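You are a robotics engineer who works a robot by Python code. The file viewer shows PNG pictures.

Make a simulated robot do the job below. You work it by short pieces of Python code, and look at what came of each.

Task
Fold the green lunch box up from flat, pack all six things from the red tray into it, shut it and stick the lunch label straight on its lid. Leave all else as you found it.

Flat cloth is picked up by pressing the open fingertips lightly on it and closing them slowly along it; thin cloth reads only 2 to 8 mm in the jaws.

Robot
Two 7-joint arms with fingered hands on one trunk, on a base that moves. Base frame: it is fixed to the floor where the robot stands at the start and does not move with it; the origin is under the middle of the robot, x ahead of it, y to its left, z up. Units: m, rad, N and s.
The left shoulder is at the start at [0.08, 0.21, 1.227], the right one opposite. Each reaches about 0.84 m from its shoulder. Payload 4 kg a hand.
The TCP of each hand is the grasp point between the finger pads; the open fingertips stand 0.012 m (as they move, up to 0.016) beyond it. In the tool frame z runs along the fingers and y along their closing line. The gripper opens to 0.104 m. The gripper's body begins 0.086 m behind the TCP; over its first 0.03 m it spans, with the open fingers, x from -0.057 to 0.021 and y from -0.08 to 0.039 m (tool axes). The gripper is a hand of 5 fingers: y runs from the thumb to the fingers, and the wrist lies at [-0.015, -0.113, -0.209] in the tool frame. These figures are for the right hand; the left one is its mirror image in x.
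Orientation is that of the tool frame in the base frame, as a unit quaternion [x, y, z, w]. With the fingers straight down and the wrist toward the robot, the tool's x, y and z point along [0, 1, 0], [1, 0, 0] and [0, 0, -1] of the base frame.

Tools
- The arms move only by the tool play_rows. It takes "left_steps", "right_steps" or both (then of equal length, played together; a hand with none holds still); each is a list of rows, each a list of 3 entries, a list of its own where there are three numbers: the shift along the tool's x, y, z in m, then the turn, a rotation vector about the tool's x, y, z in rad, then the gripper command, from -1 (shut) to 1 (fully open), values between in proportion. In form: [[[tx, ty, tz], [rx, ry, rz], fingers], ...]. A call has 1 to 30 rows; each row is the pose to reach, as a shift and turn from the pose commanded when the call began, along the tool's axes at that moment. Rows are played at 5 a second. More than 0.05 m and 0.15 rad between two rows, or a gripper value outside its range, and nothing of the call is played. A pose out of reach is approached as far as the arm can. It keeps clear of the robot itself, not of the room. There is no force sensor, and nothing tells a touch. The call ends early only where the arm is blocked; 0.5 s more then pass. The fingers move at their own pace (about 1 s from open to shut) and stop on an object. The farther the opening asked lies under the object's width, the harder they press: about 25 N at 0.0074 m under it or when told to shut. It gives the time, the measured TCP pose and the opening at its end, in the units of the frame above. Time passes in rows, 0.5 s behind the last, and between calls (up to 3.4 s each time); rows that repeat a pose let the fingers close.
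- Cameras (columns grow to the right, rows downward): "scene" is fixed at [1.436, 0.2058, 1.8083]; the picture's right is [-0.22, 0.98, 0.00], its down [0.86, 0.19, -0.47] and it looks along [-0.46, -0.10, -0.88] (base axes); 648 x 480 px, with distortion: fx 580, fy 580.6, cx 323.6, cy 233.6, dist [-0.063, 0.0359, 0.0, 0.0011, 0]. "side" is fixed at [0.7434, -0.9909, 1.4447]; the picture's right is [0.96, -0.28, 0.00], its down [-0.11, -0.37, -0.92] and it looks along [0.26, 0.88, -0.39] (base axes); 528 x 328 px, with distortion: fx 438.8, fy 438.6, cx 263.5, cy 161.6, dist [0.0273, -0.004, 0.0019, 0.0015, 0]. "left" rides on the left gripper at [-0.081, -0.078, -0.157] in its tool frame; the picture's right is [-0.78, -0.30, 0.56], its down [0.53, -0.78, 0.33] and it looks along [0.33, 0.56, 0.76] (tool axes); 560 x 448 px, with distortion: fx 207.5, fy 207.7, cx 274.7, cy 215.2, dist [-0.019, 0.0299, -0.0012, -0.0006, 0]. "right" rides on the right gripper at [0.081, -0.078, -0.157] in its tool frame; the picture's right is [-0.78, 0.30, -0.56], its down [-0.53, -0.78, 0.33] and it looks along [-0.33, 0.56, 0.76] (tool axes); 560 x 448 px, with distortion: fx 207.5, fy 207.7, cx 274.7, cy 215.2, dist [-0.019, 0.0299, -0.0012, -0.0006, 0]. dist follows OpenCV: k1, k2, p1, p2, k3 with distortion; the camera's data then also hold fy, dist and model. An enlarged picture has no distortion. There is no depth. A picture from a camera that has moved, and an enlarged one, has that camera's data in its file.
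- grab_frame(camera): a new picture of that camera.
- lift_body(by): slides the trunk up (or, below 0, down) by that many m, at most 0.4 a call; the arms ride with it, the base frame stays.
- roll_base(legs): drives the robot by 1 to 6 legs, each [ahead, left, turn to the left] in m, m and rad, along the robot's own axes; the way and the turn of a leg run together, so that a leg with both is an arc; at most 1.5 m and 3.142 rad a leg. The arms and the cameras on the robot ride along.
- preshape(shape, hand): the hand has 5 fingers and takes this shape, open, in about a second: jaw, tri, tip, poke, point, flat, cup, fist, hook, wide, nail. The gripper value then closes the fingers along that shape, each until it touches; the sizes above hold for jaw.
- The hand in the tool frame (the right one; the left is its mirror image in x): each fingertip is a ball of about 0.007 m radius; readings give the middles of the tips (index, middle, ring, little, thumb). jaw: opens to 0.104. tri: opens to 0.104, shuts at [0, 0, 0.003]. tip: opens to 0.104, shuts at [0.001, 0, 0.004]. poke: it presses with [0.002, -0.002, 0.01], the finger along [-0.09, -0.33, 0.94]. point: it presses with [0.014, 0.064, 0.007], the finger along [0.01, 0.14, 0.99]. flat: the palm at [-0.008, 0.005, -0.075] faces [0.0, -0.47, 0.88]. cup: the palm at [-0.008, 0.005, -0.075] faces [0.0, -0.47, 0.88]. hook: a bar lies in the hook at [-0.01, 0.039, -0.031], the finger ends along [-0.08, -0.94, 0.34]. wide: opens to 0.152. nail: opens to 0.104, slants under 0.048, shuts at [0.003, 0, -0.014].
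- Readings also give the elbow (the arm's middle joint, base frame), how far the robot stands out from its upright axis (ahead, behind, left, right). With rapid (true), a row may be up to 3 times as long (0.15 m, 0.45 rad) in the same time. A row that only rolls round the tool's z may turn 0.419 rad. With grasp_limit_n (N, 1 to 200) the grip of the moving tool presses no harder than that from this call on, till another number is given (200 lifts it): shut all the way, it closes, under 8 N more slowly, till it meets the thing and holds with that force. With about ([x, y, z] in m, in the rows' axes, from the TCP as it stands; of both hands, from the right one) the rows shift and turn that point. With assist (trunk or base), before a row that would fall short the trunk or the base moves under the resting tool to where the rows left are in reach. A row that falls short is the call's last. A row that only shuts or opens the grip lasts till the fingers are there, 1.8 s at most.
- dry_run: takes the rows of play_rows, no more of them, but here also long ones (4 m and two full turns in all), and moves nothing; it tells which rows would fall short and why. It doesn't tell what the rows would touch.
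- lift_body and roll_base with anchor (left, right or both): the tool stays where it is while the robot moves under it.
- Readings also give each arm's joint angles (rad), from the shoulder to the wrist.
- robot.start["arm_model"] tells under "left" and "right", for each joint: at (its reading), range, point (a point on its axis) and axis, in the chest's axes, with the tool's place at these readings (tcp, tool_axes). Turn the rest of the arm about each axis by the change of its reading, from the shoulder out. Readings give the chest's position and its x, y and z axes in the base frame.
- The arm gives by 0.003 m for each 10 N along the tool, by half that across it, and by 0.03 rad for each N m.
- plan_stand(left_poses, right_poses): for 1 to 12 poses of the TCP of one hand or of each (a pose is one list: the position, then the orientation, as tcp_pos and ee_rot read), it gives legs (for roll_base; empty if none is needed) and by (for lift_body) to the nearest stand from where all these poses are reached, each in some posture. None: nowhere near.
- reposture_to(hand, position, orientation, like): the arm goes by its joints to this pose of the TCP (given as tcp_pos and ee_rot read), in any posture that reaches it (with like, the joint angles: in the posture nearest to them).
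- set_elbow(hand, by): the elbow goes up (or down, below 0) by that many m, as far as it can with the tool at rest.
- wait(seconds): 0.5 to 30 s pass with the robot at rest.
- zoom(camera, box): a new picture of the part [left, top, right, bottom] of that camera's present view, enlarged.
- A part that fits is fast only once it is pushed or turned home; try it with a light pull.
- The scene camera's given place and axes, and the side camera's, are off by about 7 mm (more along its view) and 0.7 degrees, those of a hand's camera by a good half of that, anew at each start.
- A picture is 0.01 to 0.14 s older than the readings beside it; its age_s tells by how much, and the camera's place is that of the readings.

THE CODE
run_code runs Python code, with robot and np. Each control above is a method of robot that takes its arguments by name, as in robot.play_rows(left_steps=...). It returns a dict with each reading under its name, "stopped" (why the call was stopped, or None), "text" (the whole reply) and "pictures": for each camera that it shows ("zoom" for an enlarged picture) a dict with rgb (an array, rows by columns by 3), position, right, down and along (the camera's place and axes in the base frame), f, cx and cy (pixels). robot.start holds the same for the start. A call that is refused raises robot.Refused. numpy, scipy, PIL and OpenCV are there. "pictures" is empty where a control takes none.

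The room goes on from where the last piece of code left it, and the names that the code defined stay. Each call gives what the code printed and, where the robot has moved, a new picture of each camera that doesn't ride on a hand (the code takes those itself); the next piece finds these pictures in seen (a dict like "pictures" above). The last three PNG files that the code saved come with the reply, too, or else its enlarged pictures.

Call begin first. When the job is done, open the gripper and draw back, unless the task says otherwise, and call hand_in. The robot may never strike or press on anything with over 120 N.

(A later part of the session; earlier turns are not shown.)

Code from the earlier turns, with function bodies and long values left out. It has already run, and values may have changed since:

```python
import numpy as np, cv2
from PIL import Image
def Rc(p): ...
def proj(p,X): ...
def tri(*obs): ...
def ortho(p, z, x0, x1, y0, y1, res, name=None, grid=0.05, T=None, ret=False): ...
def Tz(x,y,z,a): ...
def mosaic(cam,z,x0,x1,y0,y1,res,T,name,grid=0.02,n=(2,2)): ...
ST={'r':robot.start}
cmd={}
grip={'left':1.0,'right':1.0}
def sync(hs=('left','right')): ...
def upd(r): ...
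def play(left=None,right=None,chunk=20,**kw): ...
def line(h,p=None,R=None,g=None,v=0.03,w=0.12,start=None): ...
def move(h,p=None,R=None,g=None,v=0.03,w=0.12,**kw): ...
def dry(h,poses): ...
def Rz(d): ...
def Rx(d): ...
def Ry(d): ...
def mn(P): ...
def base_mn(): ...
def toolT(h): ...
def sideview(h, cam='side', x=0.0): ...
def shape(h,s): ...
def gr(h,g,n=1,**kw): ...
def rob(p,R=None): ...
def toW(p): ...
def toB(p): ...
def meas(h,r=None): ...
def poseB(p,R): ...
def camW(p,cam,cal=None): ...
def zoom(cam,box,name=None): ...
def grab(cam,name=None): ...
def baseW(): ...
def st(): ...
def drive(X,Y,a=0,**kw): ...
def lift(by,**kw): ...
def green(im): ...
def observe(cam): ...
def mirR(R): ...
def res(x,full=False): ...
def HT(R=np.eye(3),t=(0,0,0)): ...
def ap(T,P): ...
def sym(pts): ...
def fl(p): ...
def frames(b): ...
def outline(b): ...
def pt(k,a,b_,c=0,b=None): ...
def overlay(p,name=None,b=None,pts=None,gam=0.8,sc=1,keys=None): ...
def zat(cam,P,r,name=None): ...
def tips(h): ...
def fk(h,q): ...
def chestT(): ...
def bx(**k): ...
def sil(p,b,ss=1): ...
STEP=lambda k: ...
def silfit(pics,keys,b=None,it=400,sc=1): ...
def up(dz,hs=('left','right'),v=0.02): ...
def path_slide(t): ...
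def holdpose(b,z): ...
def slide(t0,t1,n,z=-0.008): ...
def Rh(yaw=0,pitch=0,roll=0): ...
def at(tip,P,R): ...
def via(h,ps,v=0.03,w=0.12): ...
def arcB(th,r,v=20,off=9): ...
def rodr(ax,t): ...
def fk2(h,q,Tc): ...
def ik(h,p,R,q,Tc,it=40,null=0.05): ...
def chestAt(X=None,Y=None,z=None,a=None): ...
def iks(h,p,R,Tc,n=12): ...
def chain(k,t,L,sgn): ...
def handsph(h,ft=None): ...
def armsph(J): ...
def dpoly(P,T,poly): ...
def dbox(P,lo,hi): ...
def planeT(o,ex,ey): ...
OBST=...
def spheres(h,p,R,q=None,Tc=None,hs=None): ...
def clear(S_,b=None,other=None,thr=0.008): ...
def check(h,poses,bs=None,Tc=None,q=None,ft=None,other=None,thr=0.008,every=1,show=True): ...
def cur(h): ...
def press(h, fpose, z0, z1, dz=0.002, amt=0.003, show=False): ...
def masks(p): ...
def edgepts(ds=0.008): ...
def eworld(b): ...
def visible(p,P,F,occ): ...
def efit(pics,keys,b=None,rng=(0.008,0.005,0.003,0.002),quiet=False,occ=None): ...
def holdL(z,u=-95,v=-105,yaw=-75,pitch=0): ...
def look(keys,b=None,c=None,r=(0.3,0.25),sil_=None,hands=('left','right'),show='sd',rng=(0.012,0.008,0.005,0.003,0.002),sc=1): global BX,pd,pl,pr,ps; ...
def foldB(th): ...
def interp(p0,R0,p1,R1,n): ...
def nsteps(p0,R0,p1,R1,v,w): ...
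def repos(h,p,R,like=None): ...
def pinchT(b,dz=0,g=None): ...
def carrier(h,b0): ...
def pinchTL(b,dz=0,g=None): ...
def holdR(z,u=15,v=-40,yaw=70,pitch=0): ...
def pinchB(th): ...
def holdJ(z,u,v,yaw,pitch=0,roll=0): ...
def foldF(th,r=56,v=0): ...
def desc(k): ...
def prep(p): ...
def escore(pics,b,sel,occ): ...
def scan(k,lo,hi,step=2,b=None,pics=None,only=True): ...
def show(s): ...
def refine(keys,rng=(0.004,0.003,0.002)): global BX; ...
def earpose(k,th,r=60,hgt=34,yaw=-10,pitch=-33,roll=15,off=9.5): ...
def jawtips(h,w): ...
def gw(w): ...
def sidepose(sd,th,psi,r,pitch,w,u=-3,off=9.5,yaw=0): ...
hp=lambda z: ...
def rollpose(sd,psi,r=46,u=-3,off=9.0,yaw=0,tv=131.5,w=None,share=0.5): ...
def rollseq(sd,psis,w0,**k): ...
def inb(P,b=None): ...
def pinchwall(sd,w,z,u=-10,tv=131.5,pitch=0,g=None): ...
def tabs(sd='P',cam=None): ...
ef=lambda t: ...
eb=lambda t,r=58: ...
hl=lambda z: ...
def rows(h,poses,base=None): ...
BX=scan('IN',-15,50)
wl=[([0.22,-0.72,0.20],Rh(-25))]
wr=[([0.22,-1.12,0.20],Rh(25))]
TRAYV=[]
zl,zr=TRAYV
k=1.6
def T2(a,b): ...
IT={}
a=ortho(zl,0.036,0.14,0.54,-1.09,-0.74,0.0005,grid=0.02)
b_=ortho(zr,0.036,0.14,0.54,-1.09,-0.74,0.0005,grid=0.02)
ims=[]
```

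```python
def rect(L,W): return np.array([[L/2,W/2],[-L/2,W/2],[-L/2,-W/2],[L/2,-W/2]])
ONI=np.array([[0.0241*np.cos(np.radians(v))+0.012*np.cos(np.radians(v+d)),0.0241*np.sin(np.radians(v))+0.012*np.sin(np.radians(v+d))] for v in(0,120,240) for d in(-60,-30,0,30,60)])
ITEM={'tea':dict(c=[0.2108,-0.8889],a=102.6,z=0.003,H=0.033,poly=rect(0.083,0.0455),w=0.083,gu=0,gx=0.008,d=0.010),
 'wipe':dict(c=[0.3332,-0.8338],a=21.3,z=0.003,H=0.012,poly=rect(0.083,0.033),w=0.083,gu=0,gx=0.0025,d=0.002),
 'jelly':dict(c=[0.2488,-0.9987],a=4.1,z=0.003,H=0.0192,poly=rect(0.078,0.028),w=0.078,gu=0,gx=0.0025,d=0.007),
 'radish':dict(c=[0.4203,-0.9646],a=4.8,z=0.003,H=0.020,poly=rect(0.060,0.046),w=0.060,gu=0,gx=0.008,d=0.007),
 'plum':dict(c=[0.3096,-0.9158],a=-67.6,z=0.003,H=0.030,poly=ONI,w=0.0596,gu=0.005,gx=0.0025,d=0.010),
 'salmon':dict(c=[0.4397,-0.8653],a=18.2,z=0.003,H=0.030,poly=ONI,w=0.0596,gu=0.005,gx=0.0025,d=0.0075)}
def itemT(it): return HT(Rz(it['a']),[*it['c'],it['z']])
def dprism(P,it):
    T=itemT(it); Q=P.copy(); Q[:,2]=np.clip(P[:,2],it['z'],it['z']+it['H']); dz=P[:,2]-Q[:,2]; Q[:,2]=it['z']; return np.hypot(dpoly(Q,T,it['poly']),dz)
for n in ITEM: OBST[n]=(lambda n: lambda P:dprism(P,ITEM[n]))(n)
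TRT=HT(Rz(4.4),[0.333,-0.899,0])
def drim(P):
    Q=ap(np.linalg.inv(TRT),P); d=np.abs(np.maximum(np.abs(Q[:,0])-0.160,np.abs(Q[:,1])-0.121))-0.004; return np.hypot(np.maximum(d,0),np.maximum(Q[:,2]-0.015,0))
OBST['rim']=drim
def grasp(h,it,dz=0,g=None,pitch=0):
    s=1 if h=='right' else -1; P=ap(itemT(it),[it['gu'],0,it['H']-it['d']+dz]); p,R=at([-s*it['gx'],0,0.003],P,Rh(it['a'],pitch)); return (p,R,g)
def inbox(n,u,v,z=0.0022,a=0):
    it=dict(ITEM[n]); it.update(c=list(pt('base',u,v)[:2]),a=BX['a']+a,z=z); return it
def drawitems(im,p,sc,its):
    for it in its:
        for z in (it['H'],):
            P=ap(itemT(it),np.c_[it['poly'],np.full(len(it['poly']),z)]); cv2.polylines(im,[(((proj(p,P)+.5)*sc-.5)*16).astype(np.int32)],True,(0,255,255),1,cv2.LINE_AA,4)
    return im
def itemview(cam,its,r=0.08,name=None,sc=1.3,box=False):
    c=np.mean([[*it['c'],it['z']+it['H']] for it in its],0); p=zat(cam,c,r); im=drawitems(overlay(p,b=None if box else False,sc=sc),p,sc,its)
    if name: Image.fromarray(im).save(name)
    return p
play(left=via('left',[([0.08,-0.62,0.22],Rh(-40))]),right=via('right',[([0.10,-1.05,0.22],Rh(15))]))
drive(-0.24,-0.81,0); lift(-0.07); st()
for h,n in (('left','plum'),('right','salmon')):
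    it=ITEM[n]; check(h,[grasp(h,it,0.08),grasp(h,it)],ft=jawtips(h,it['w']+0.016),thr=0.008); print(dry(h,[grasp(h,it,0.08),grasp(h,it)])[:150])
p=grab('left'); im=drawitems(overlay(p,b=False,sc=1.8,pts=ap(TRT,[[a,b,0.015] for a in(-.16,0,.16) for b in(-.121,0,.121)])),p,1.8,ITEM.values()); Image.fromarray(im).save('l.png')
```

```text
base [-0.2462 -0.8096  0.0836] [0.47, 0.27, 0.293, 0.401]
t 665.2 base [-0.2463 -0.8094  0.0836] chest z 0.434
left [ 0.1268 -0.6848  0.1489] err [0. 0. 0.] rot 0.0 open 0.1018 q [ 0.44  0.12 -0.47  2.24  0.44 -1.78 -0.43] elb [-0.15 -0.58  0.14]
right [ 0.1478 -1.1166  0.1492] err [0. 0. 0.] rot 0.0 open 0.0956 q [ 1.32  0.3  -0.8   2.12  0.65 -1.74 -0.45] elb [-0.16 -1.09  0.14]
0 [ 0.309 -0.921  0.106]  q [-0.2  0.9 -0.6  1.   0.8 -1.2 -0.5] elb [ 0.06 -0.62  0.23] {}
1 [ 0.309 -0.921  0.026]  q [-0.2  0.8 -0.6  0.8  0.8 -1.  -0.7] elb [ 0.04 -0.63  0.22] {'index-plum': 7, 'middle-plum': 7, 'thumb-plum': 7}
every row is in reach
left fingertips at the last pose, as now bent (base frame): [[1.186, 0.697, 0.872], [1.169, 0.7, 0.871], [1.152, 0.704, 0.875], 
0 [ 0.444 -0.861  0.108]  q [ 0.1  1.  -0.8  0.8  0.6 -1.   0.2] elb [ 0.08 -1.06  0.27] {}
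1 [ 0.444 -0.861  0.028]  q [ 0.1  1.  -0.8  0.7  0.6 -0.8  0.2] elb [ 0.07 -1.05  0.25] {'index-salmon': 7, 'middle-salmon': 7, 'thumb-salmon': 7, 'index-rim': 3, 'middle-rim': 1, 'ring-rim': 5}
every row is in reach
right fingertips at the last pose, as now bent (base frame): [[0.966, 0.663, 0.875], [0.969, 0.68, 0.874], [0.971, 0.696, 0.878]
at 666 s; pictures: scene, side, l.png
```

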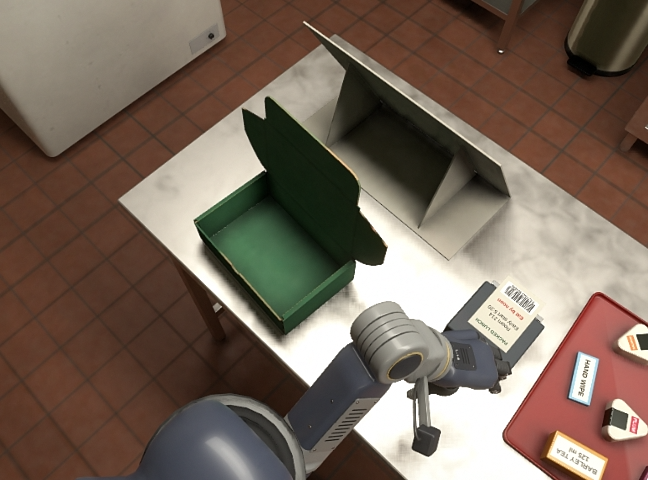

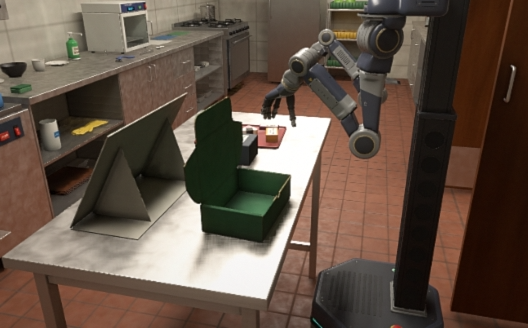

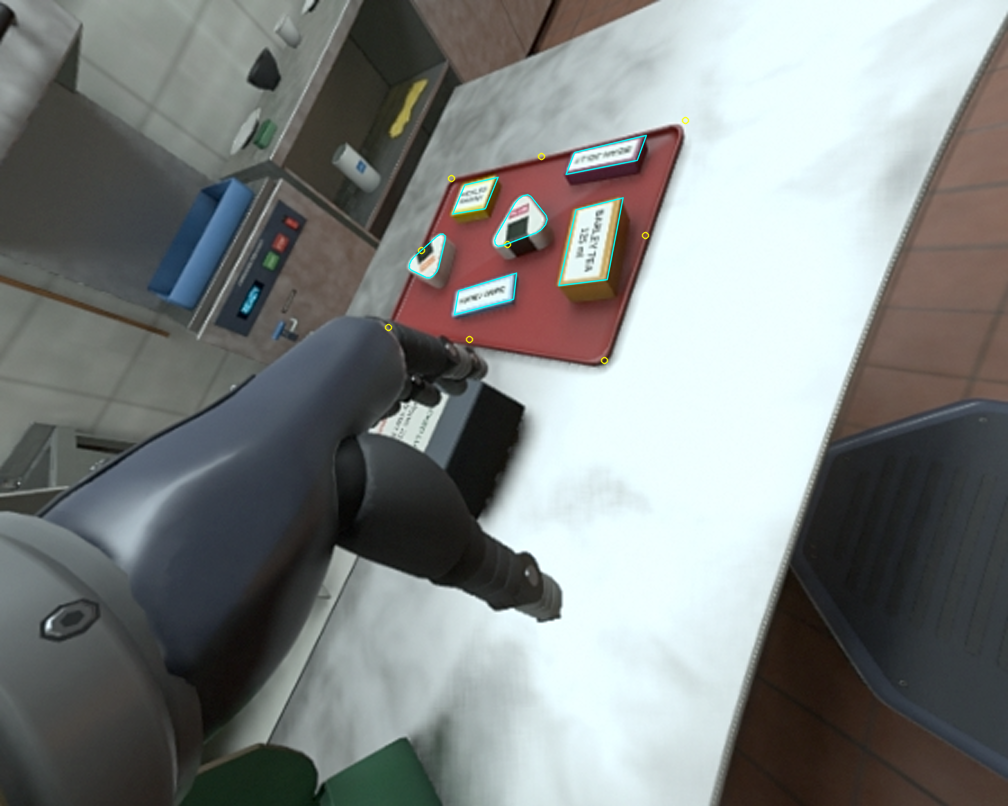

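```python
print(ITEM)
print(BX)
st()
```

```text
{'tea': {'c': [0.2108, -0.8889], 'a': 102.6, 'z': 0.003, 'H': 0.033, 'poly': array([[ 0.0415,  0.0227],
       [-0.0415,  0.0227],
       [-0.0415, -0.0227],
       [ 0.0415, -0.0227]]), 'w': 0.083, 'gu': 0, 'gx': 0.008, 'd': 0.01}, 'wipe': {'c': [0.3332, -0.8338], 'a': 21.3, 'z': 0.003, 'H': 0.012, 'poly': array([[ 0.0415,  0.0165],
       [-0.0415,  0.0165],
       [-0.0415, -0.0165],
       [ 0.0415, -0.0165]]), 'w': 0.083, 'gu': 0, 'gx': 0.0025, 'd': 0.002}, 'jelly': {'c': [0.2488, -0.9987], 'a': 4.1, 'z': 0.003, 'H': 0.0192, 'poly': array([[ 0.039,  0.014],
       [-0.039,  0.014],
       [-0.039, -0.014],
       [ 0.039, -0.014]]), 'w': 0.078, 'gu': 0, 'gx': 0.0025, 'd': 0.007}, 'radish': {'c': [0.4203, -0.9646], 'a': 4.8, 'z': 0.003, 'H': 0.02, 'poly': array([[ 0.03 ,  0.023],
       [-0.03 ,  0.023],
       [-0.03 , -0.023],
       [ 0.03 , -0.023]]), 'w': 0.06, 'gu': 0, 'gx': 0.008, 'd': 0.007}, 'plum': {'c': [0.3096, -0.9158], 'a': -67.6, 'z': 0.003, 'H': 0.03, 'poly': array([[ 0.0301, -0.0104],
       [ 0.0345, -0.006 ],
       [ 0.0361,  0.    ],
       [ 0.0345,  0.006 ],
       [ 0.0301,  0.0104],
       [-0.006 ,  0.0313],
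       [-0.012 ,  0.0329],
       [-0.018 ,  0.0313],
       [-0.0224,  0.0269],
       [-0.024 ,  0.0209],
       [-0.0241, -0.0209],
       [-0.0224, -0.0269],
       [-0.0181, -0.0313],
       [-0.0121, -0.0329],
       [-0.0061, -0.0313]]), 'w': 0.0596, 'gu': 0.005, 'gx': 0.0025, 'd': 0.01}, 'salmon': {'c': [0.4397, -0.8653], 'a': 18.2, 'z': 0.003, 'H': 0.03, 'poly': array([[ 0.0301, -0.0104],
       [ 0.0345, -0.006 ],
       [ 0.0361,  0.    ],
       [ 0.0345,  0.006 ],
       [ 0.0301,  0.0104],
       [-0.006 ,  0.0313],
       [-0.012 ,  0.0329],
       [-0.018 ,  0.0313],
       [-0.0224,  0.0269],
       [-0.024 ,  0.0209],
       [-0.0241, -0.0209],
       [-0.0224, -0.0269],
       [-0.0181, -0.0313],
       [-0.0121, -0.0329],
       [-0.0061, -0.0313]]), 'w': 0.0596, 'gu': 0.005, 'gx': 0.0025, 'd': 0.0075}}
{'x': 0.13412893540492835, 'y': -0.3016145272466899, 'a': -4.631973111712227, 'z': 0, 'rx': 0, 'ry': 0, 'F': 87.16928153573215, 'B': 87.50462435320539, 'FP': 90, 'FN': 90, 'BP': 90, 'BN': 90, 'OP': 90, 'ON': 90, 'SP': 88, 'SN': 88, 'IP': 91, 'IN': 91, 'L': 0.16848521953464823, 'DP': 0.0, 'DN': 0.0, 'T': 1.5932342144672653}
t 665.2 base [-0.2463 -0.8094  0.0836] chest z 0.434
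left [ 0.1268 -0.6848  0.1489] err [0. 0. 0.] rot 0.0 open 0.1018 q [ 0.44  0.12 -0.47  2.24  0.44 -1.78 -0.43] elb [-0.15 -0.58  0.14]
right [ 0.1478 -1.1166  0.1492] err [0. 0. 0.] rot 0.0 open 0.0956 q [ 1.32  0.3  -0.8   2.12  0.65 -1.74 -0.45] elb [-0.16 -1.09  0.14]
at 666 s; pictures: none, as the robot has not moved
```

```python
its=list(ITEM.values())
itemview('scene',its,0.2,'a.png'); itemview('left',its,0.2,'b.png'); itemview('right',its,0.2,'c.png')
print(grip, chestT()[:3,3])
```

```text
{'left': 1.0, 'right': 1.0} [-0.2423 -0.8103  0.4343]
at 669 s; pictures: a.png, b.png, c.png
```

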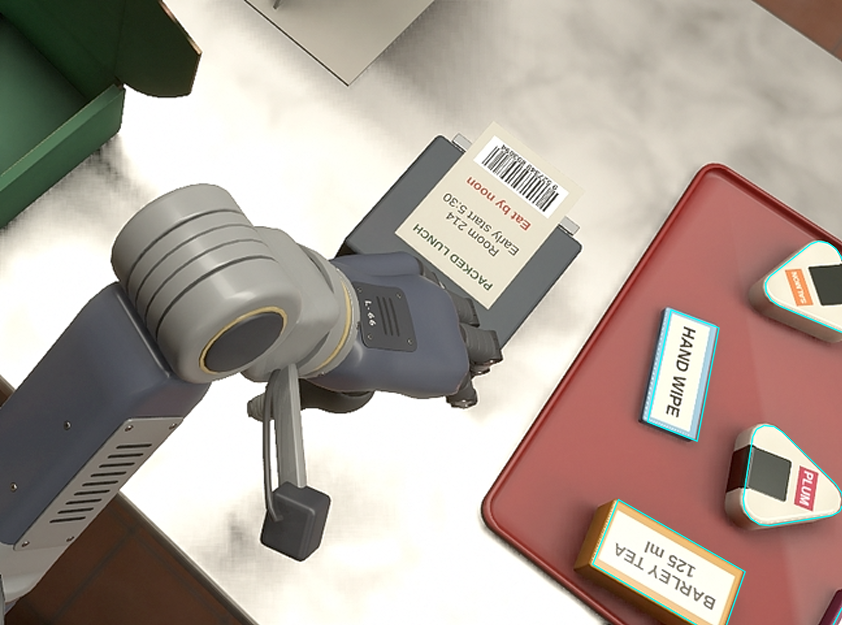

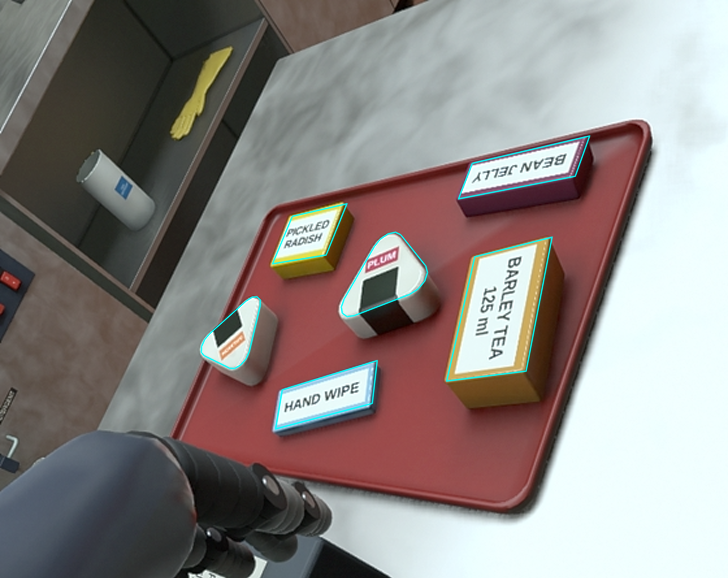

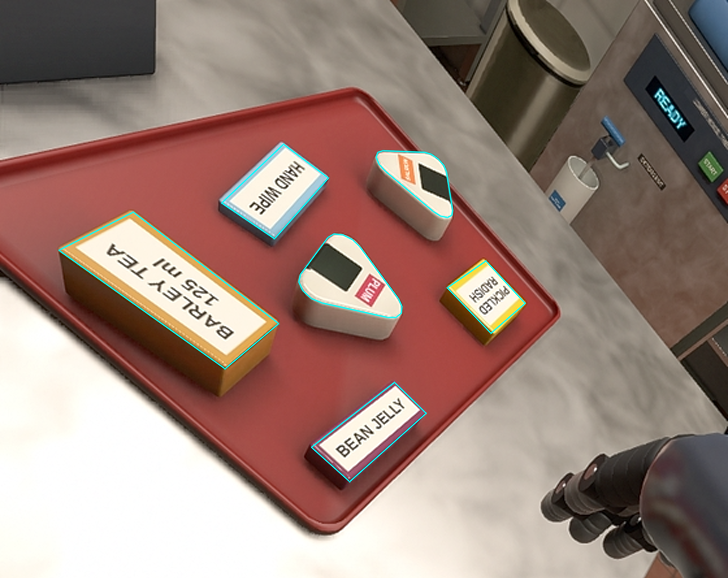

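```python
it=ITEM['plum']; h='left'; w=it['w']+0.018
print(jawtips(h,w))
P=[(cmd[h][0],cmd[h][1])]+[grasp(h,it,dz) for dz in (0.11,0.05,0.02,0)]
check(h,P,ft=jawtips(h,w),other=cur('right'))
print(dry(h,[grasp(h,it,dz,gw(w)) for dz in (0.11,0.05,0)]))
p,R,_=grasp(h,it); print(np.round((jawtips(h,w)@R.T+p)*1000,1))
```

```text
[[-0.006   0.0449  0.0029]
 [ 0.0111  0.0455  0.0042]
 [ 0.0286  0.0461  0.0004]
 [ 0.0425  0.0459 -0.0165]
 [ 0.0002 -0.0454  0.0024]]
0 [ 0.127 -0.685  0.149]  q [ 0.4  0.1 -0.5  2.2  0.4 -1.8 -0.4] elb [-0.15 -0.58  0.13] {}
1 [ 0.309 -0.921  0.136]  q [-0.1  0.9 -0.6  1.   0.8 -1.3 -0.5] elb [ 0.07 -0.62  0.25] {}
2 [ 0.309 -0.921  0.076]  q [-0.1  0.9 -0.6  1.   0.8 -1.1 -0.6] elb [ 0.05 -0.62  0.23] {}
3 [ 0.309 -0.921  0.046]  q [-0.2  0.8 -0.7  0.9  0.8 -1.1 -0.6] elb [ 0.05 -0.62  0.22] {}
4 [ 0.309 -0.921  0.026]  q [-0.2  0.8 -0.7  0.8  0.8 -1.  -0.6] elb [ 0.04 -0.62  0.22] {'index-plum': 8}
every row is in reach
left fingertips at the last pose, as now bent (base frame): [[1.186, 0.697, 0.872], [1.169, 0.7, 0.871], [1.152, 0.704, 0.875], [1.137, 0.702, 0.893], [1.162, 0.582, 0.874]]
[[ 320.8 -965.2   23.1]
 [ 336.8 -959.2   21.8]
 [ 353.2 -953.1   25.6]
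 [ 366.  -947.6   42.5]
 [ 292.1 -879.3   23.6]]
at 671 s; pictures: scene, side
```

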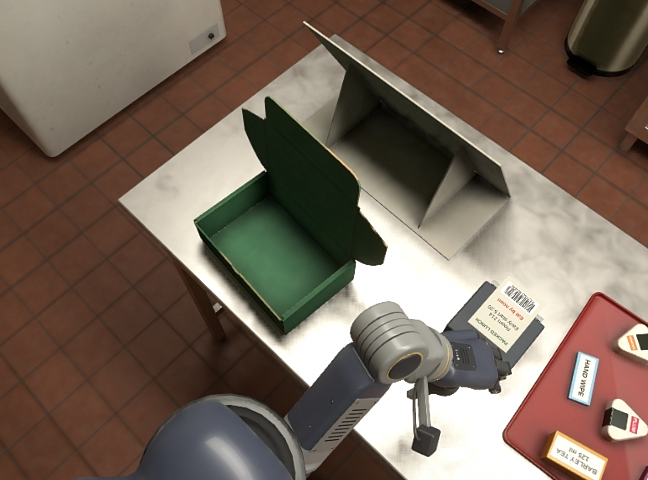

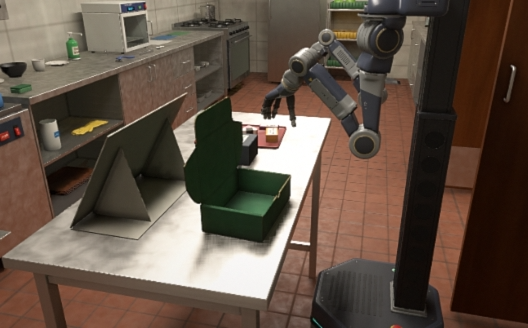

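```python
play(left=via(h,[grasp(h,it,0.13,gw(w)),grasp(h,it,0.03,gw(w))],v=0.025))
st(); print(np.round(tips(h)*1000,1))
itemview('left',[it],0.09,'a.png'); itemview('right',[it],0.09,'b.png'); itemview('scene',[it],0.1,'c.png')
```

```text
t 676.7 base [-0.2463 -0.8094  0.0836] chest z 0.435
left [ 0.3096 -0.9246  0.0566] err [ 0.4 -3.2  0.6] rot 0.007 open 0.0767 q [-0.2   0.83 -0.54  0.92  0.75 -1.13 -0.62] elb [ 0.04 -0.63  0.22]
right [ 0.1478 -1.1176  0.1485] err [ 0.  -1.  -0.7] rot 0.003 open 0.0956 q [ 1.32  0.3  -0.8   2.12  0.65 -1.74 -0.45] elb [-0.16 -1.09  0.14]
[[ 320.6 -969.6   52.9]
 [ 337.2 -962.7   52.2]
 [ 353.5 -956.5   56.1]
 [ 367.6 -952.    70.6]
 [ 291.5 -881.    53.3]]
at 678 s; pictures: scene, side, a.png, b.png, c.png
```

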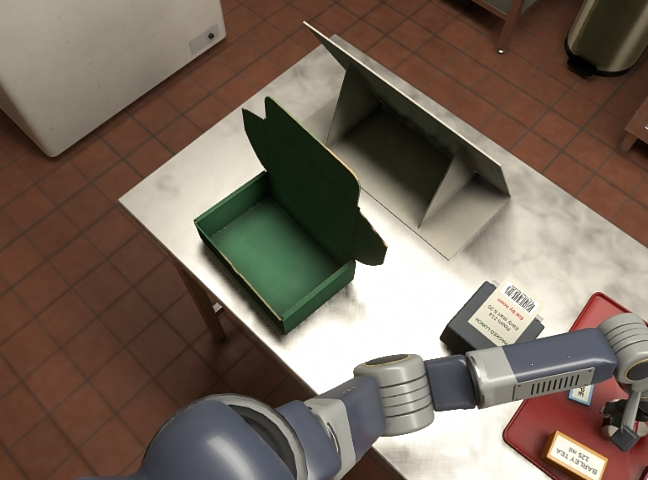

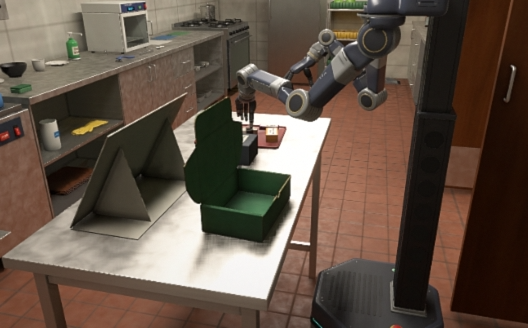

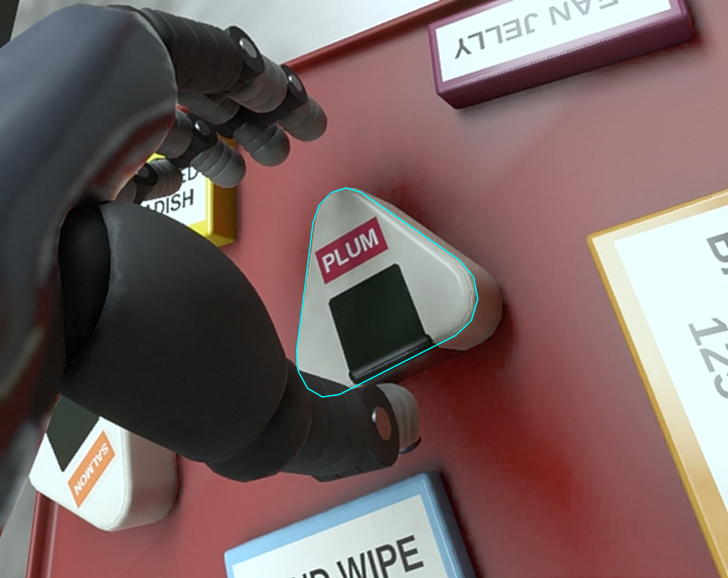

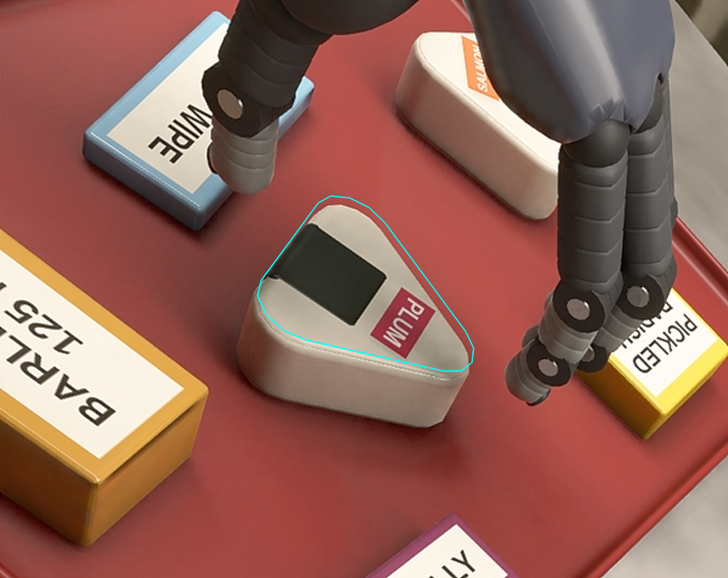

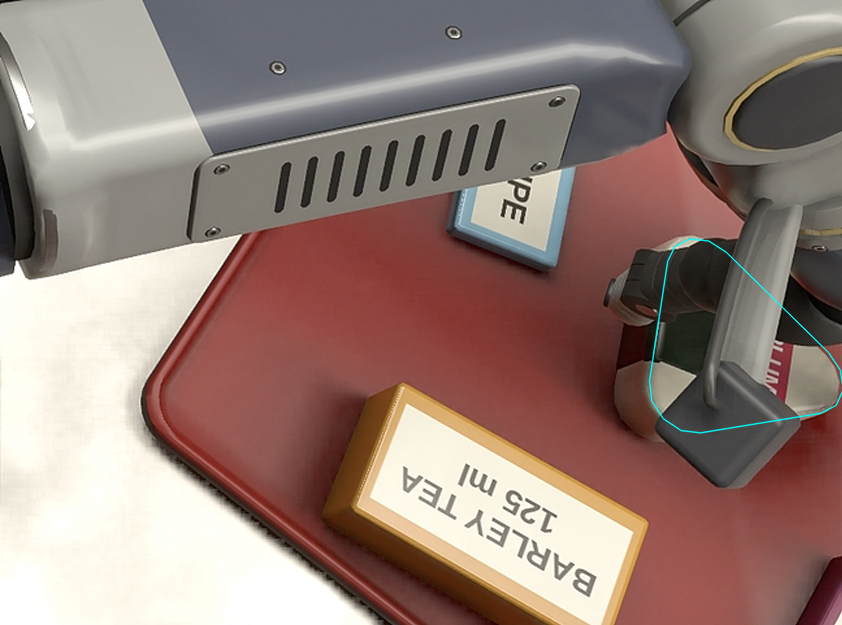

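```python
play(left=via(h,[grasp(h,it,0.015,gw(w))],v=0.01)); st()
play(left=via(h,[grasp(h,it,0.0,gw(w))],v=0.008)); st(); print(np.round(tips(h)*1000,1))
o=gr(h,gw(it['w']-0.012),1,grasp_limit_n=8); print(o[0]); st(); print(np.round(tips(h)*1000,1))
itemview('left',[it],0.09,'a.png'); itemview('right',[it],0.09,'b.png')
```

```text
t 681.0 base [-0.2463 -0.8094  0.0836] chest z 0.435
left [ 0.3098 -0.9243  0.0399] err [ 0.6 -2.9 -1.1] rot 0.007 open 0.0767 q [-0.21  0.81 -0.54  0.9   0.75 -1.09 -0.65] elb [ 0.04 -0.63  0.21]
right [ 0.1479 -1.1177  0.1485] err [ 0.1 -1.1 -0.7] rot 0.003 open 0.0956 q [ 1.32  0.3  -0.8   2.12  0.65 -1.74 -0.45] elb [-0.16 -1.09  0.14]
t 682.0 base [-0.2463 -0.8094  0.0836] chest z 0.435
left [ 0.3092 -0.9225  0.0254] err [ 0.  -1.1 -0.6] rot 0.007 open 0.0767 q [-0.22  0.8  -0.53  0.86  0.76 -1.05 -0.68] elb [ 0.04 -0.63  0.21]
right [ 0.1478 -1.1176  0.1485] err [ 0.  -1.  -0.7] rot 0.003 open 0.0956 q [ 1.32  0.3  -0.8   2.12  0.65 -1.74 -0.45] elb [-0.16 -1.09  0.14]
[[ 320.2 -967.5   21.7]
 [ 336.7 -960.7   21. ]
 [ 353.1 -954.5   24.9]
 [ 367.1 -949.9   39.4]
 [ 291.1 -878.9   22.1]]
0.0536
t 683.3 base [-0.2464 -0.8093  0.0836] chest z 0.435
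left [ 0.3092 -0.9225  0.0256] err [ 0.  -1.1 -0.4] rot 0.007 open 0.0536 q [-0.22  0.8  -0.53  0.86  0.76 -1.05 -0.68] elb [ 0.04 -0.63  0.21]
right [ 0.1479 -1.1177  0.1485] err [ 0.1 -1.1 -0.7] rot 0.003 open 0.0956 q [ 1.32  0.3  -0.8   2.12  0.65 -1.74 -0.45] elb [-0.16 -1.09  0.14]
[[ 316.  -955.4   21.2]
 [ 333.1 -952.8   22. ]
 [ 345.7 -938.8   23.6]
 [ 359.9 -935.9   37.7]
 [ 295.9 -890.7   22.9]]
at 684 s; pictures: scene, side, a.png, b.png
```

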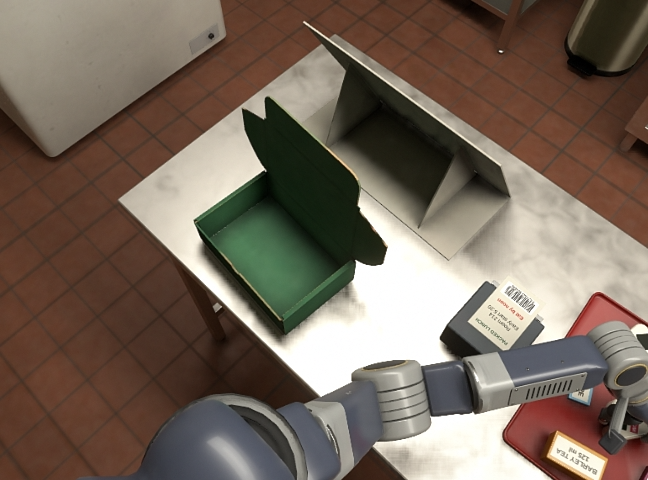

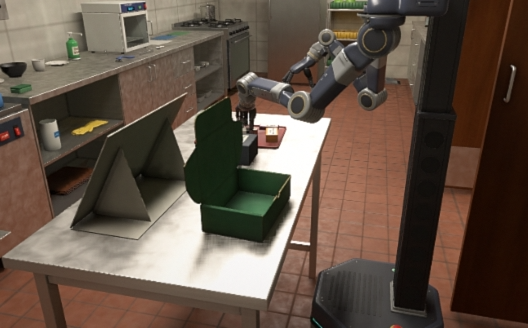

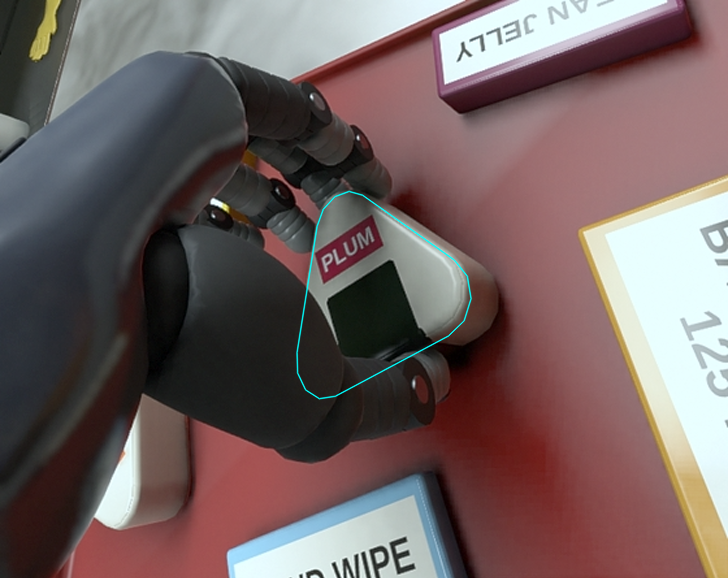

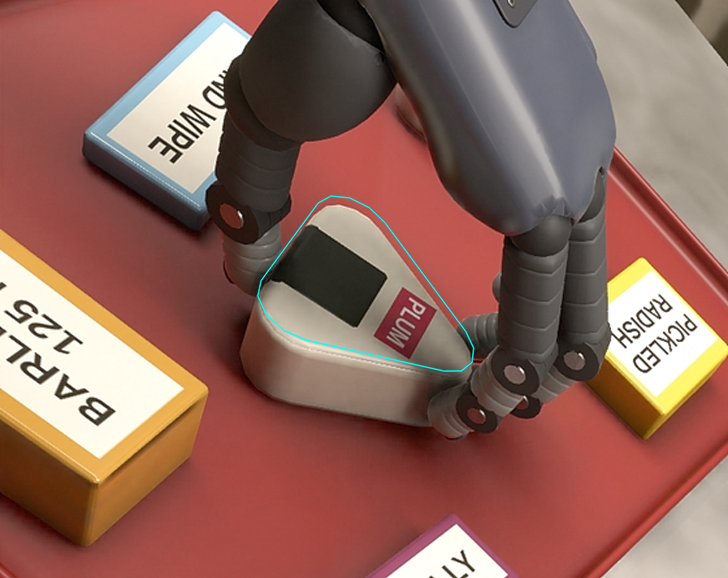

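```python
HELD={}
def hold(h,n):
    p,R=meas(h); HELD[h]=(n,np.linalg.inv(HT(R,p))@itemT(ITEM[n]))
def heldit(h):
    n,T=HELD[h]; p,R=meas(h); M=HT(R,p)@T; it=dict(ITEM[n]); it.update(c=list(M[:2,3]),z=M[2,3],a=np.degrees(np.arctan2(M[1,0],M[0,0]))); return it
hold('left','plum')
up(0.03,['left'],v=0.008); st()
itemview('left',[heldit('left')],0.09,'a.png'); itemview('right',[heldit('left')],0.09,'b.png')
```

```text
t 687.3 base [-0.2463 -0.8094  0.0836] chest z 0.435
left [ 0.3088 -0.9234  0.0557] err [-0.4 -2.1 -0.3] rot 0.007 open 0.053 q [-0.21  0.82 -0.53  0.93  0.74 -1.13 -0.62] elb [ 0.04 -0.63  0.22]
right [ 0.1479 -1.1177  0.1484] err [ 0.1 -1.1 -0.8] rot 0.003 open 0.0956 q [ 1.32  0.3  -0.8   2.12  0.65 -1.74 -0.45] elb [-0.16 -1.09  0.14]
at 688 s; pictures: scene, side, a.png, b.png
```

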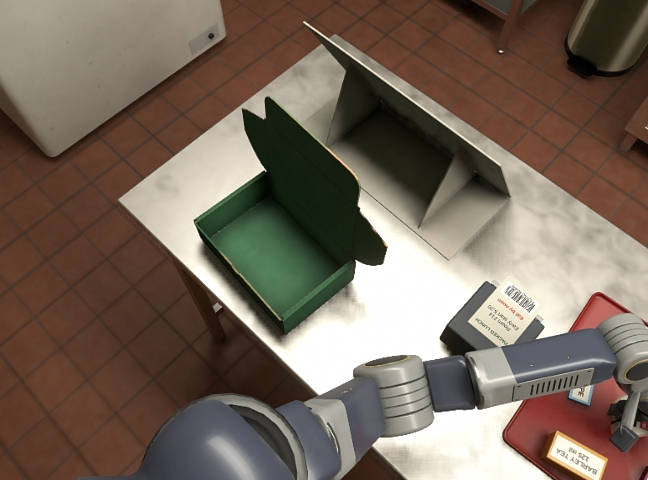

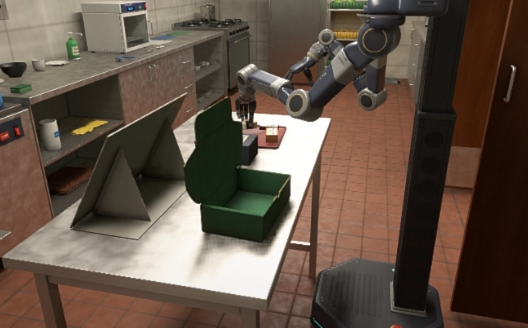

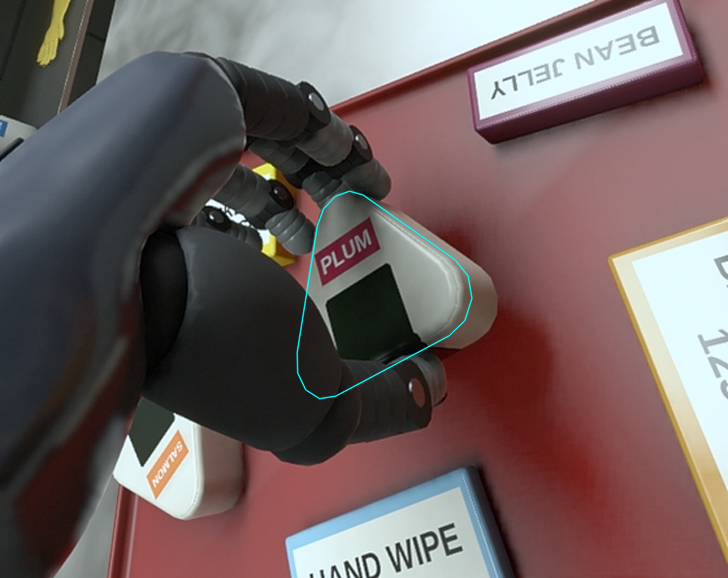

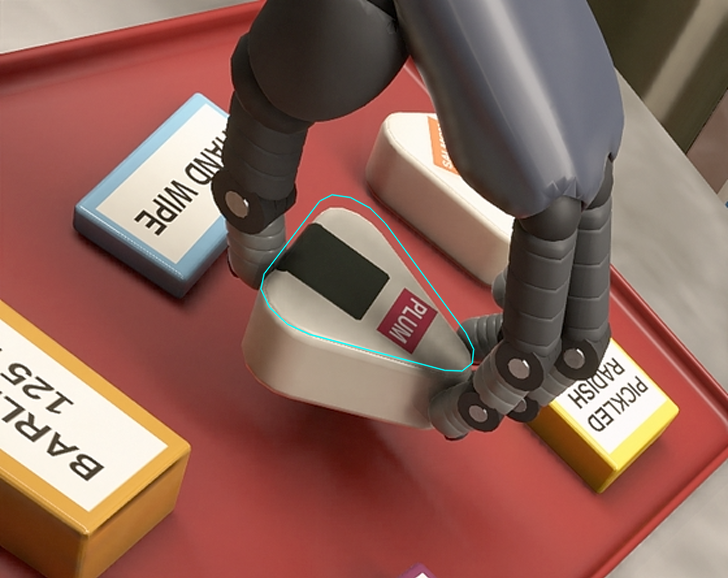

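```python
TRAYPOS={n:dict(ITEM[n]) for n in ITEM}
ITEM['plum']['z']=-1.0  # in hand: no obstacle
P=[(cmd['left'][0]+[0,0,0.10],cmd['left'][1]),(np.array([0.10,-0.62,0.17]),Rh(-10))]
check('left',P,ft=jawtips('left',0.053),other=cur('right'))
play(left=via('left',P,v=0.025,w=0.1)); st()
itemview('left',[heldit('left')],0.09,'a.png')
it=ITEM['salmon']; h='right'; w=it['w']+0.016
P=[(cmd[h][0],cmd[h][1])]+[grasp(h,it,dz) for dz in (0.11,0.05,0.02,0)]
check(h,P,ft=jawtips(h,w),other=cur('left'))
print(dry(h,[grasp(h,it,dz,gw(w)) for dz in (0.11,0.05,0)]))
```

```text
0 [ 0.309 -0.921  0.156]  q [-0.2  1.  -0.5  1.1  0.8 -1.3 -0.5] elb [ 0.07 -0.63  0.25] {}
1 [ 0.1  -0.62  0.17]  q [ 0.6 -0.  -0.5  2.5  0.2 -1.8 -0.2] elb [-0.18 -0.6   0.14] {}
t 694.7 base [-0.2463 -0.8094  0.0836] chest z 0.433
left [ 0.0986 -0.6211  0.1718] err [-1.4 -1.1  1.8] rot 0.002 open 0.0524 q [ 0.45  0.02 -0.37  2.46  0.16 -1.84 -0.16] elb [-0.18 -0.6   0.13]
right [ 0.1477 -1.1171  0.1487] err [-0.1 -0.5 -0.5] rot 0.0 open 0.0956 q [ 1.32  0.3  -0.8   2.12  0.65 -1.74 -0.44] elb [-0.16 -1.1   0.14]
0 [ 0.148 -1.117  0.149]  q [ 1.3  0.3 -0.8  2.1  0.6 -1.7 -0.4] elb [-0.16 -1.1   0.14] {}
1 [ 0.444 -0.861  0.138]  q [ 0.1  1.1 -0.8  0.9  0.6 -1.1  0.2] elb [ 0.09 -1.06  0.28] {}
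2 [ 0.444 -0.861  0.078]  q [ 0.1  1.  -0.9  0.8  0.6 -1.   0.2] elb [ 0.08 -1.06  0.26] {}
3 [ 0.444 -0.861  0.048]  q [ 0.1  1.  -0.9  0.7  0.6 -0.9  0.2] elb [ 0.08 -1.05  0.26] {}
4 [ 0.444 -0.861  0.028]  q [ 0.1  1.  -0.9  0.7  0.6 -0.8  0.2] elb [ 0.07 -1.05  0.25] {'index-salmon': 7, 'middle-salmon': 7, 'thumb-salmon': 7, 'index-rim': 3, 'middle-rim': 1, 'ring-rim': 5}
every row is in reach
right fingertips at the last pose, as now bent (base frame): [[0.966, 0.663, 0.875], [0.969, 0.68, 0.874], [0.971, 0.696, 0.878], [0.978, 0.711, 0.897], [1.083, 0.643, 0.877]]
at 696 s; pictures: scene, side, a.png
```

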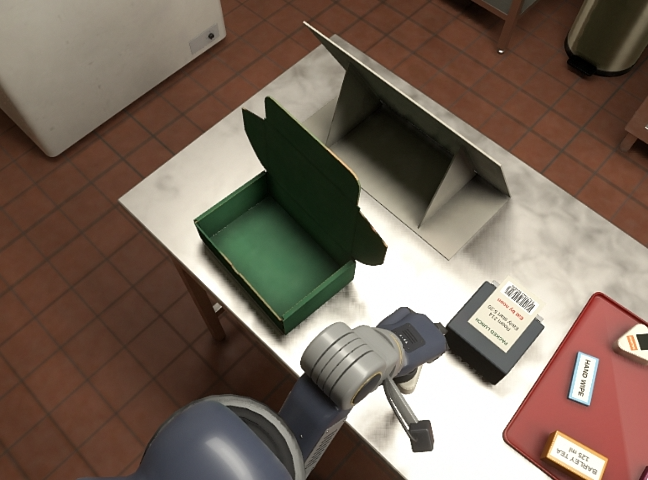

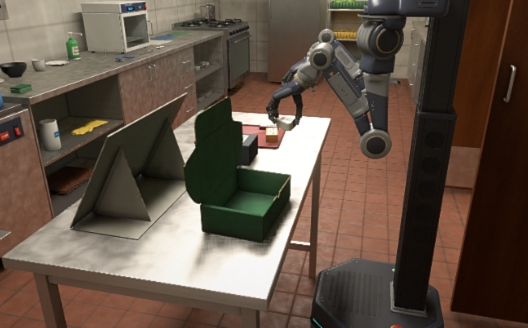

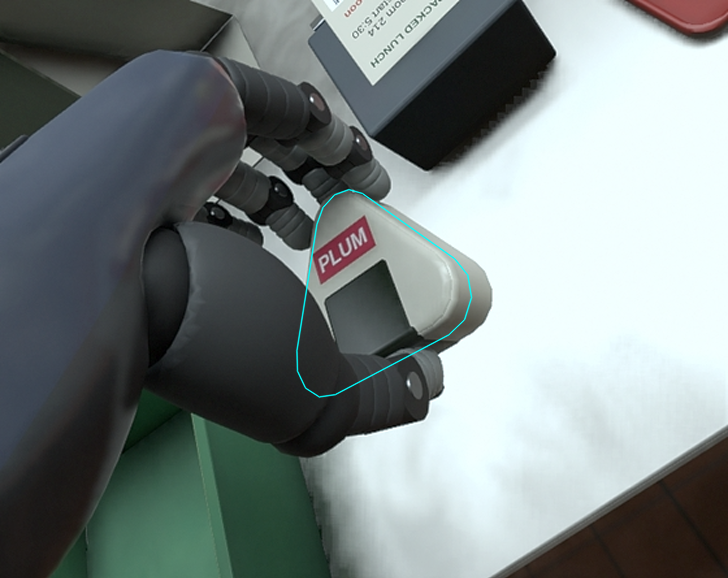

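```python
itemview('left',[heldit('left')],0.07,'a.png'); itemview('right',[heldit('left')],0.07,'b.png'); itemview('side',[heldit('left')],0.08,'c.png'); st(); print(ST['r']['left_fingertips'])
p,R=meas('left'); print(np.round((tips('left')-p)@R*1000,1))
```

```text
t 694.7 base [-0.2463 -0.8094  0.0836] chest z 0.433
left [ 0.0986 -0.6211  0.1718] err [-1.4 -1.1  1.8] rot 0.002 open 0.0524 q [ 0.45  0.02 -0.37  2.46  0.16 -1.84 -0.16] elb [-0.18 -0.6   0.13]
right [ 0.1477 -1.1171  0.1487] err [-0.1 -0.5 -0.5] rot 0.0 open 0.0956 q [ 1.32  0.3  -0.8   2.12  0.65 -1.74 -0.44] elb [-0.16 -1.1   0.14]
[[-0.0062, 0.0314, 0.0035], [0.0103, 0.0366, 0.0054], [0.028, 0.0287, 0.0013], [0.0419, 0.0314, -0.0122], [0.0007, -0.0352, 0.0028]]
[[ -6.2  31.4   3.5]
 [ 10.3  36.6   5.4]
 [ 28.   28.7   1.3]
 [ 41.9  31.4 -12.2]
 [  0.7 -35.2   2.8]]
at 699 s; pictures: a.png, b.png, c.png
```

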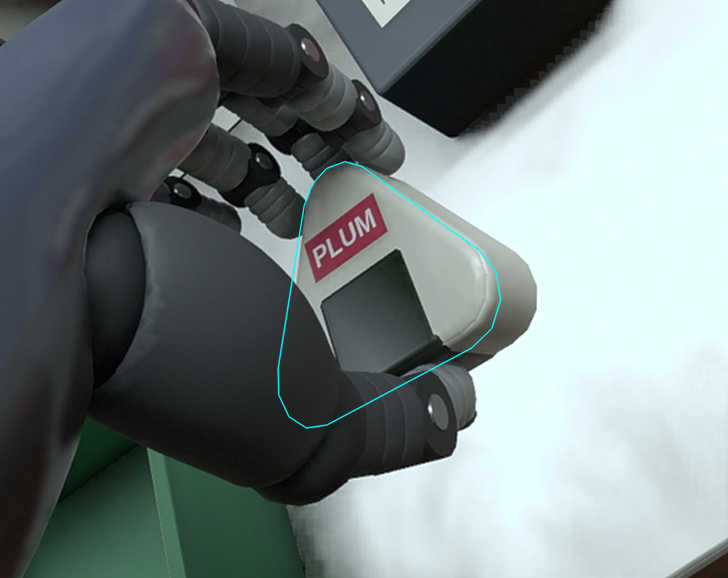

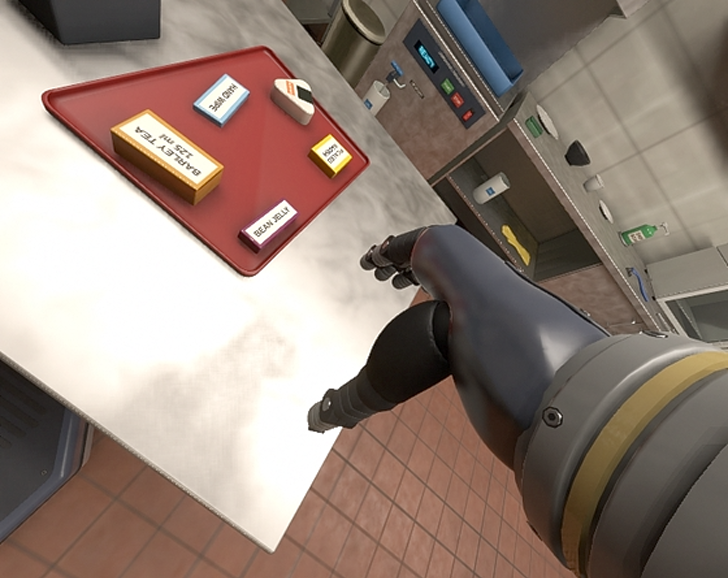

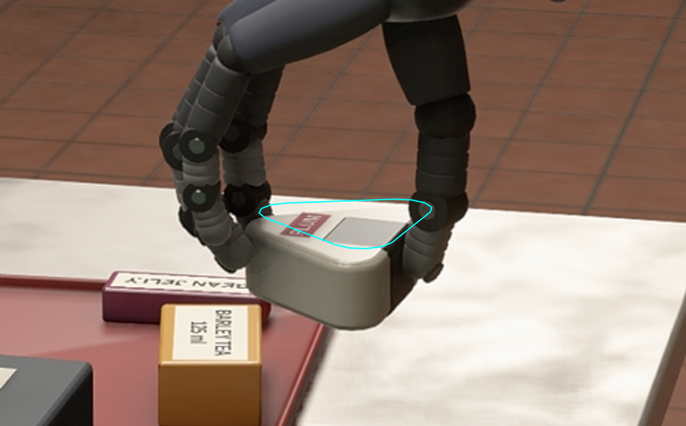

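```python
def placepose(h,tgt,dz=0,g=None):
    M=itemT(tgt)@np.linalg.inv(HELD[h][1]); return (M[:3,3]+[0,0,dz],M[:3,:3],g)
tg=inbox('plum',-28,-67)
h='left'
P=[(cmd[h][0],cmd[h][1])]+[placepose(h,tg,dz) for dz in (0.14,0.09,0.06,0.03,0.004)]
q=check(h,P,ft=jawtips(h,0.056),other=cur('right'))
check(h,P[::-1][:4],ft=jawtips(h,0.07),other=cur('right'),q=q)
```

```text
0 [ 0.1  -0.62  0.17]  q [ 0.4  0.  -0.4  2.4  0.2 -1.8 -0.2] elb [-0.18 -0.6   0.13] {}
1 [ 0.107 -0.37   0.165]  q [ 1.1  0.4 -0.1  1.9  0.6 -1.9 -0.7] elb [-0.12 -0.51  0.15] {}
2 [ 0.107 -0.37   0.115]  q [ 0.7  0.3  0.3  1.9  0.5 -1.8 -0.9] elb [-0.11 -0.56  0.14] {}
3 [ 0.107 -0.37   0.085]  q [ 0.6  0.2  0.4  1.8  0.5 -1.7 -1. ] elb [-0.12 -0.57  0.14] {}
4 [ 0.107 -0.37   0.055]  q [ 0.6  0.2  0.4  1.8  0.5 -1.6 -1. ] elb [-0.13 -0.58  0.13] {'thumb-F': -2}
5 [ 0.107 -0.37   0.029]  q [ 0.6  0.1  0.4  1.7  0.5 -1.6 -1.1] elb [-0.14 -0.59  0.13] {'thumb-F': -8}
0 [ 0.107 -0.37   0.029]  q [ 0.6  0.1  0.4  1.7  0.5 -1.6 -1.1] elb [-0.14 -0.59  0.13] {'thumb-F': -10}
1 [ 0.107 -0.37   0.055]  q [ 0.6  0.2  0.4  1.8  0.5 -1.6 -1. ] elb [-0.13 -0.58  0.13] {'thumb-F': -7}
2 [ 0.107 -0.37   0.085]  q [ 0.6  0.2  0.4  1.8  0.5 -1.7 -1. ] elb [-0.12 -0.57  0.14] {}
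3 [ 0.107 -0.37   0.115]  q [ 0.7  0.3  0.4  1.9  0.5 -1.8 -0.9] elb [-0.11 -0.56  0.14] {}
at 699 s; pictures: none, as the robot has not moved
```

```python
hs=handsph('left',jawtips('left',0.056))
for n,p,r in zip(*hs):
    if n in('thumb','index','middle','little'): print(n,np.round(np.array(p)*1000),round(r*1000))
P=placepose('left',tg); print(inb(P[0]), inb(jawtips('left',0.056)@P[1].T+P[0]))
```

```text
index [ -6.  24. -84.] 10
index [ -6.  27. -77.] 10
index [ -6.  30. -71.] 10
index [ -6.  33. -64.] 10
index [ -6.  36. -58.] 10
index [ -6.  38. -51.] 10
index [ -6.  41. -44.] 10
index [ -6.  41. -44.] 9
index [ -6.  41. -37.] 9
index [ -6.  42. -30.] 9
index [ -6.  42. -23.] 9
index [ -6.  42. -16.] 9
index [ -6.  42. -16.] 8
index [ -6.  39. -10.] 8
index [-6. 37. -3.] 8
index [-6. 34.  3.] 8
middle [ 11.  28. -83.] 10
middle [ 11.  32. -76.] 10
middle [ 11.  36. -70.] 10
middle [ 11.  39. -63.] 10
middle [ 11.  43. -56.] 10
middle [ 11.  47. -50.] 10
middle [ 11.  51. -43.] 10
middle [ 11.  51. -43.] 9
middle [ 11.  50. -35.] 9
middle [ 11.  50. -28.] 9
middle [ 11.  49. -20.] 9
middle [ 11.  48. -13.] 9
middle [ 11.  48. -13.] 8
middle [11. 44. -7.] 8
middle [11. 39. -1.] 8
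middle [11. 35.  4.] 8
little [ 44.  15. -80.] 10
little [ 44.  20. -75.] 10
little [ 44.  26. -69.] 10
little [ 44.  31. -64.] 10
little [ 43.  36. -59.] 10
little [ 43.  41. -54.] 10
little [ 43.  41. -54.] 9
little [ 43.  42. -46.] 9
little [ 43.  44. -37.] 9
little [ 43.  45. -29.] 9
little [ 43.  45. -29.] 8
little [ 43.  42. -24.] 8
little [ 43.  39. -19.] 8
little [ 42.  36. -14.] 8
thumb [  -8.  -36. -100.] 13
thumb [ -7. -40. -90.] 13
thumb [ -6. -45. -80.] 13
thumb [ -6. -49. -70.] 13
thumb [ -5. -54. -61.] 13
thumb [ -4. -58. -51.] 13
thumb [ -4. -58. -51.] 9
thumb [ -4. -57. -44.] 9
thumb [ -3. -56. -37.] 9
thumb [ -2. -55. -30.] 9
thumb [ -2. -54. -23.] 9
thumb [ -1. -52. -16.] 9
thumb [ -1. -52. -16.] 8
thumb [ -1. -48. -11.] 8
thumb [ -1. -43.  -7.] 8
thumb [ -0. -39.  -2.] 8
thumb [  0. -35.   2.] 8
[-21.9 -69.9  24.8] [[ 12.1 -76.1  21.9]
 [ 12.8 -59.1  20.5]
 [ 13.5 -41.5  24.3]
 [ 14.4 -27.6  38.8]
 [-56.5 -69.5  22.5]]
at 699 s; pictures: none, as the robot has not moved
```

```python
tg=inbox('plum',-14,-68); h='left'
P=[placepose(h,tg,dz) for dz in (0.14,0.06)]
play(left=via(h,P,v=0.03,w=0.1)+via(h,[P[-1]])[:0])
e=meas(h)[0]-cmd[h][0]; e[2]=0
p,R,_=placepose(h,tg,0.016); play(left=via(h,[(p-e,R)],v=0.012)); st()
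itemview('left',[heldit(h)],0.1,'a.png',box=True); itemview('scene',[heldit(h)],0.14,'b.png',box=True); itemview('side',[heldit(h)],0.14,'c.png',box=True)
```

```text
t 705.0 base [-0.2463 -0.8094  0.0836] chest z 0.434
left [ 0.1193 -0.3701  0.0406] err [ 0.2 -0.4 -0.2] rot 0.006 open 0.0521 q [ 0.96  0.17  0.02  1.74  0.55 -1.56 -0.97] elb [-0.15 -0.57  0.13]
right [ 0.1465 -1.1163  0.1501] err [-1.2  0.3  0.9] rot 0.0 open 0.0956 q [ 1.32  0.3  -0.8   2.12  0.65 -1.74 -0.44] elb [-0.16 -1.1   0.14]
at 706 s; pictures: scene, side, a.png, b.png, c.png
```

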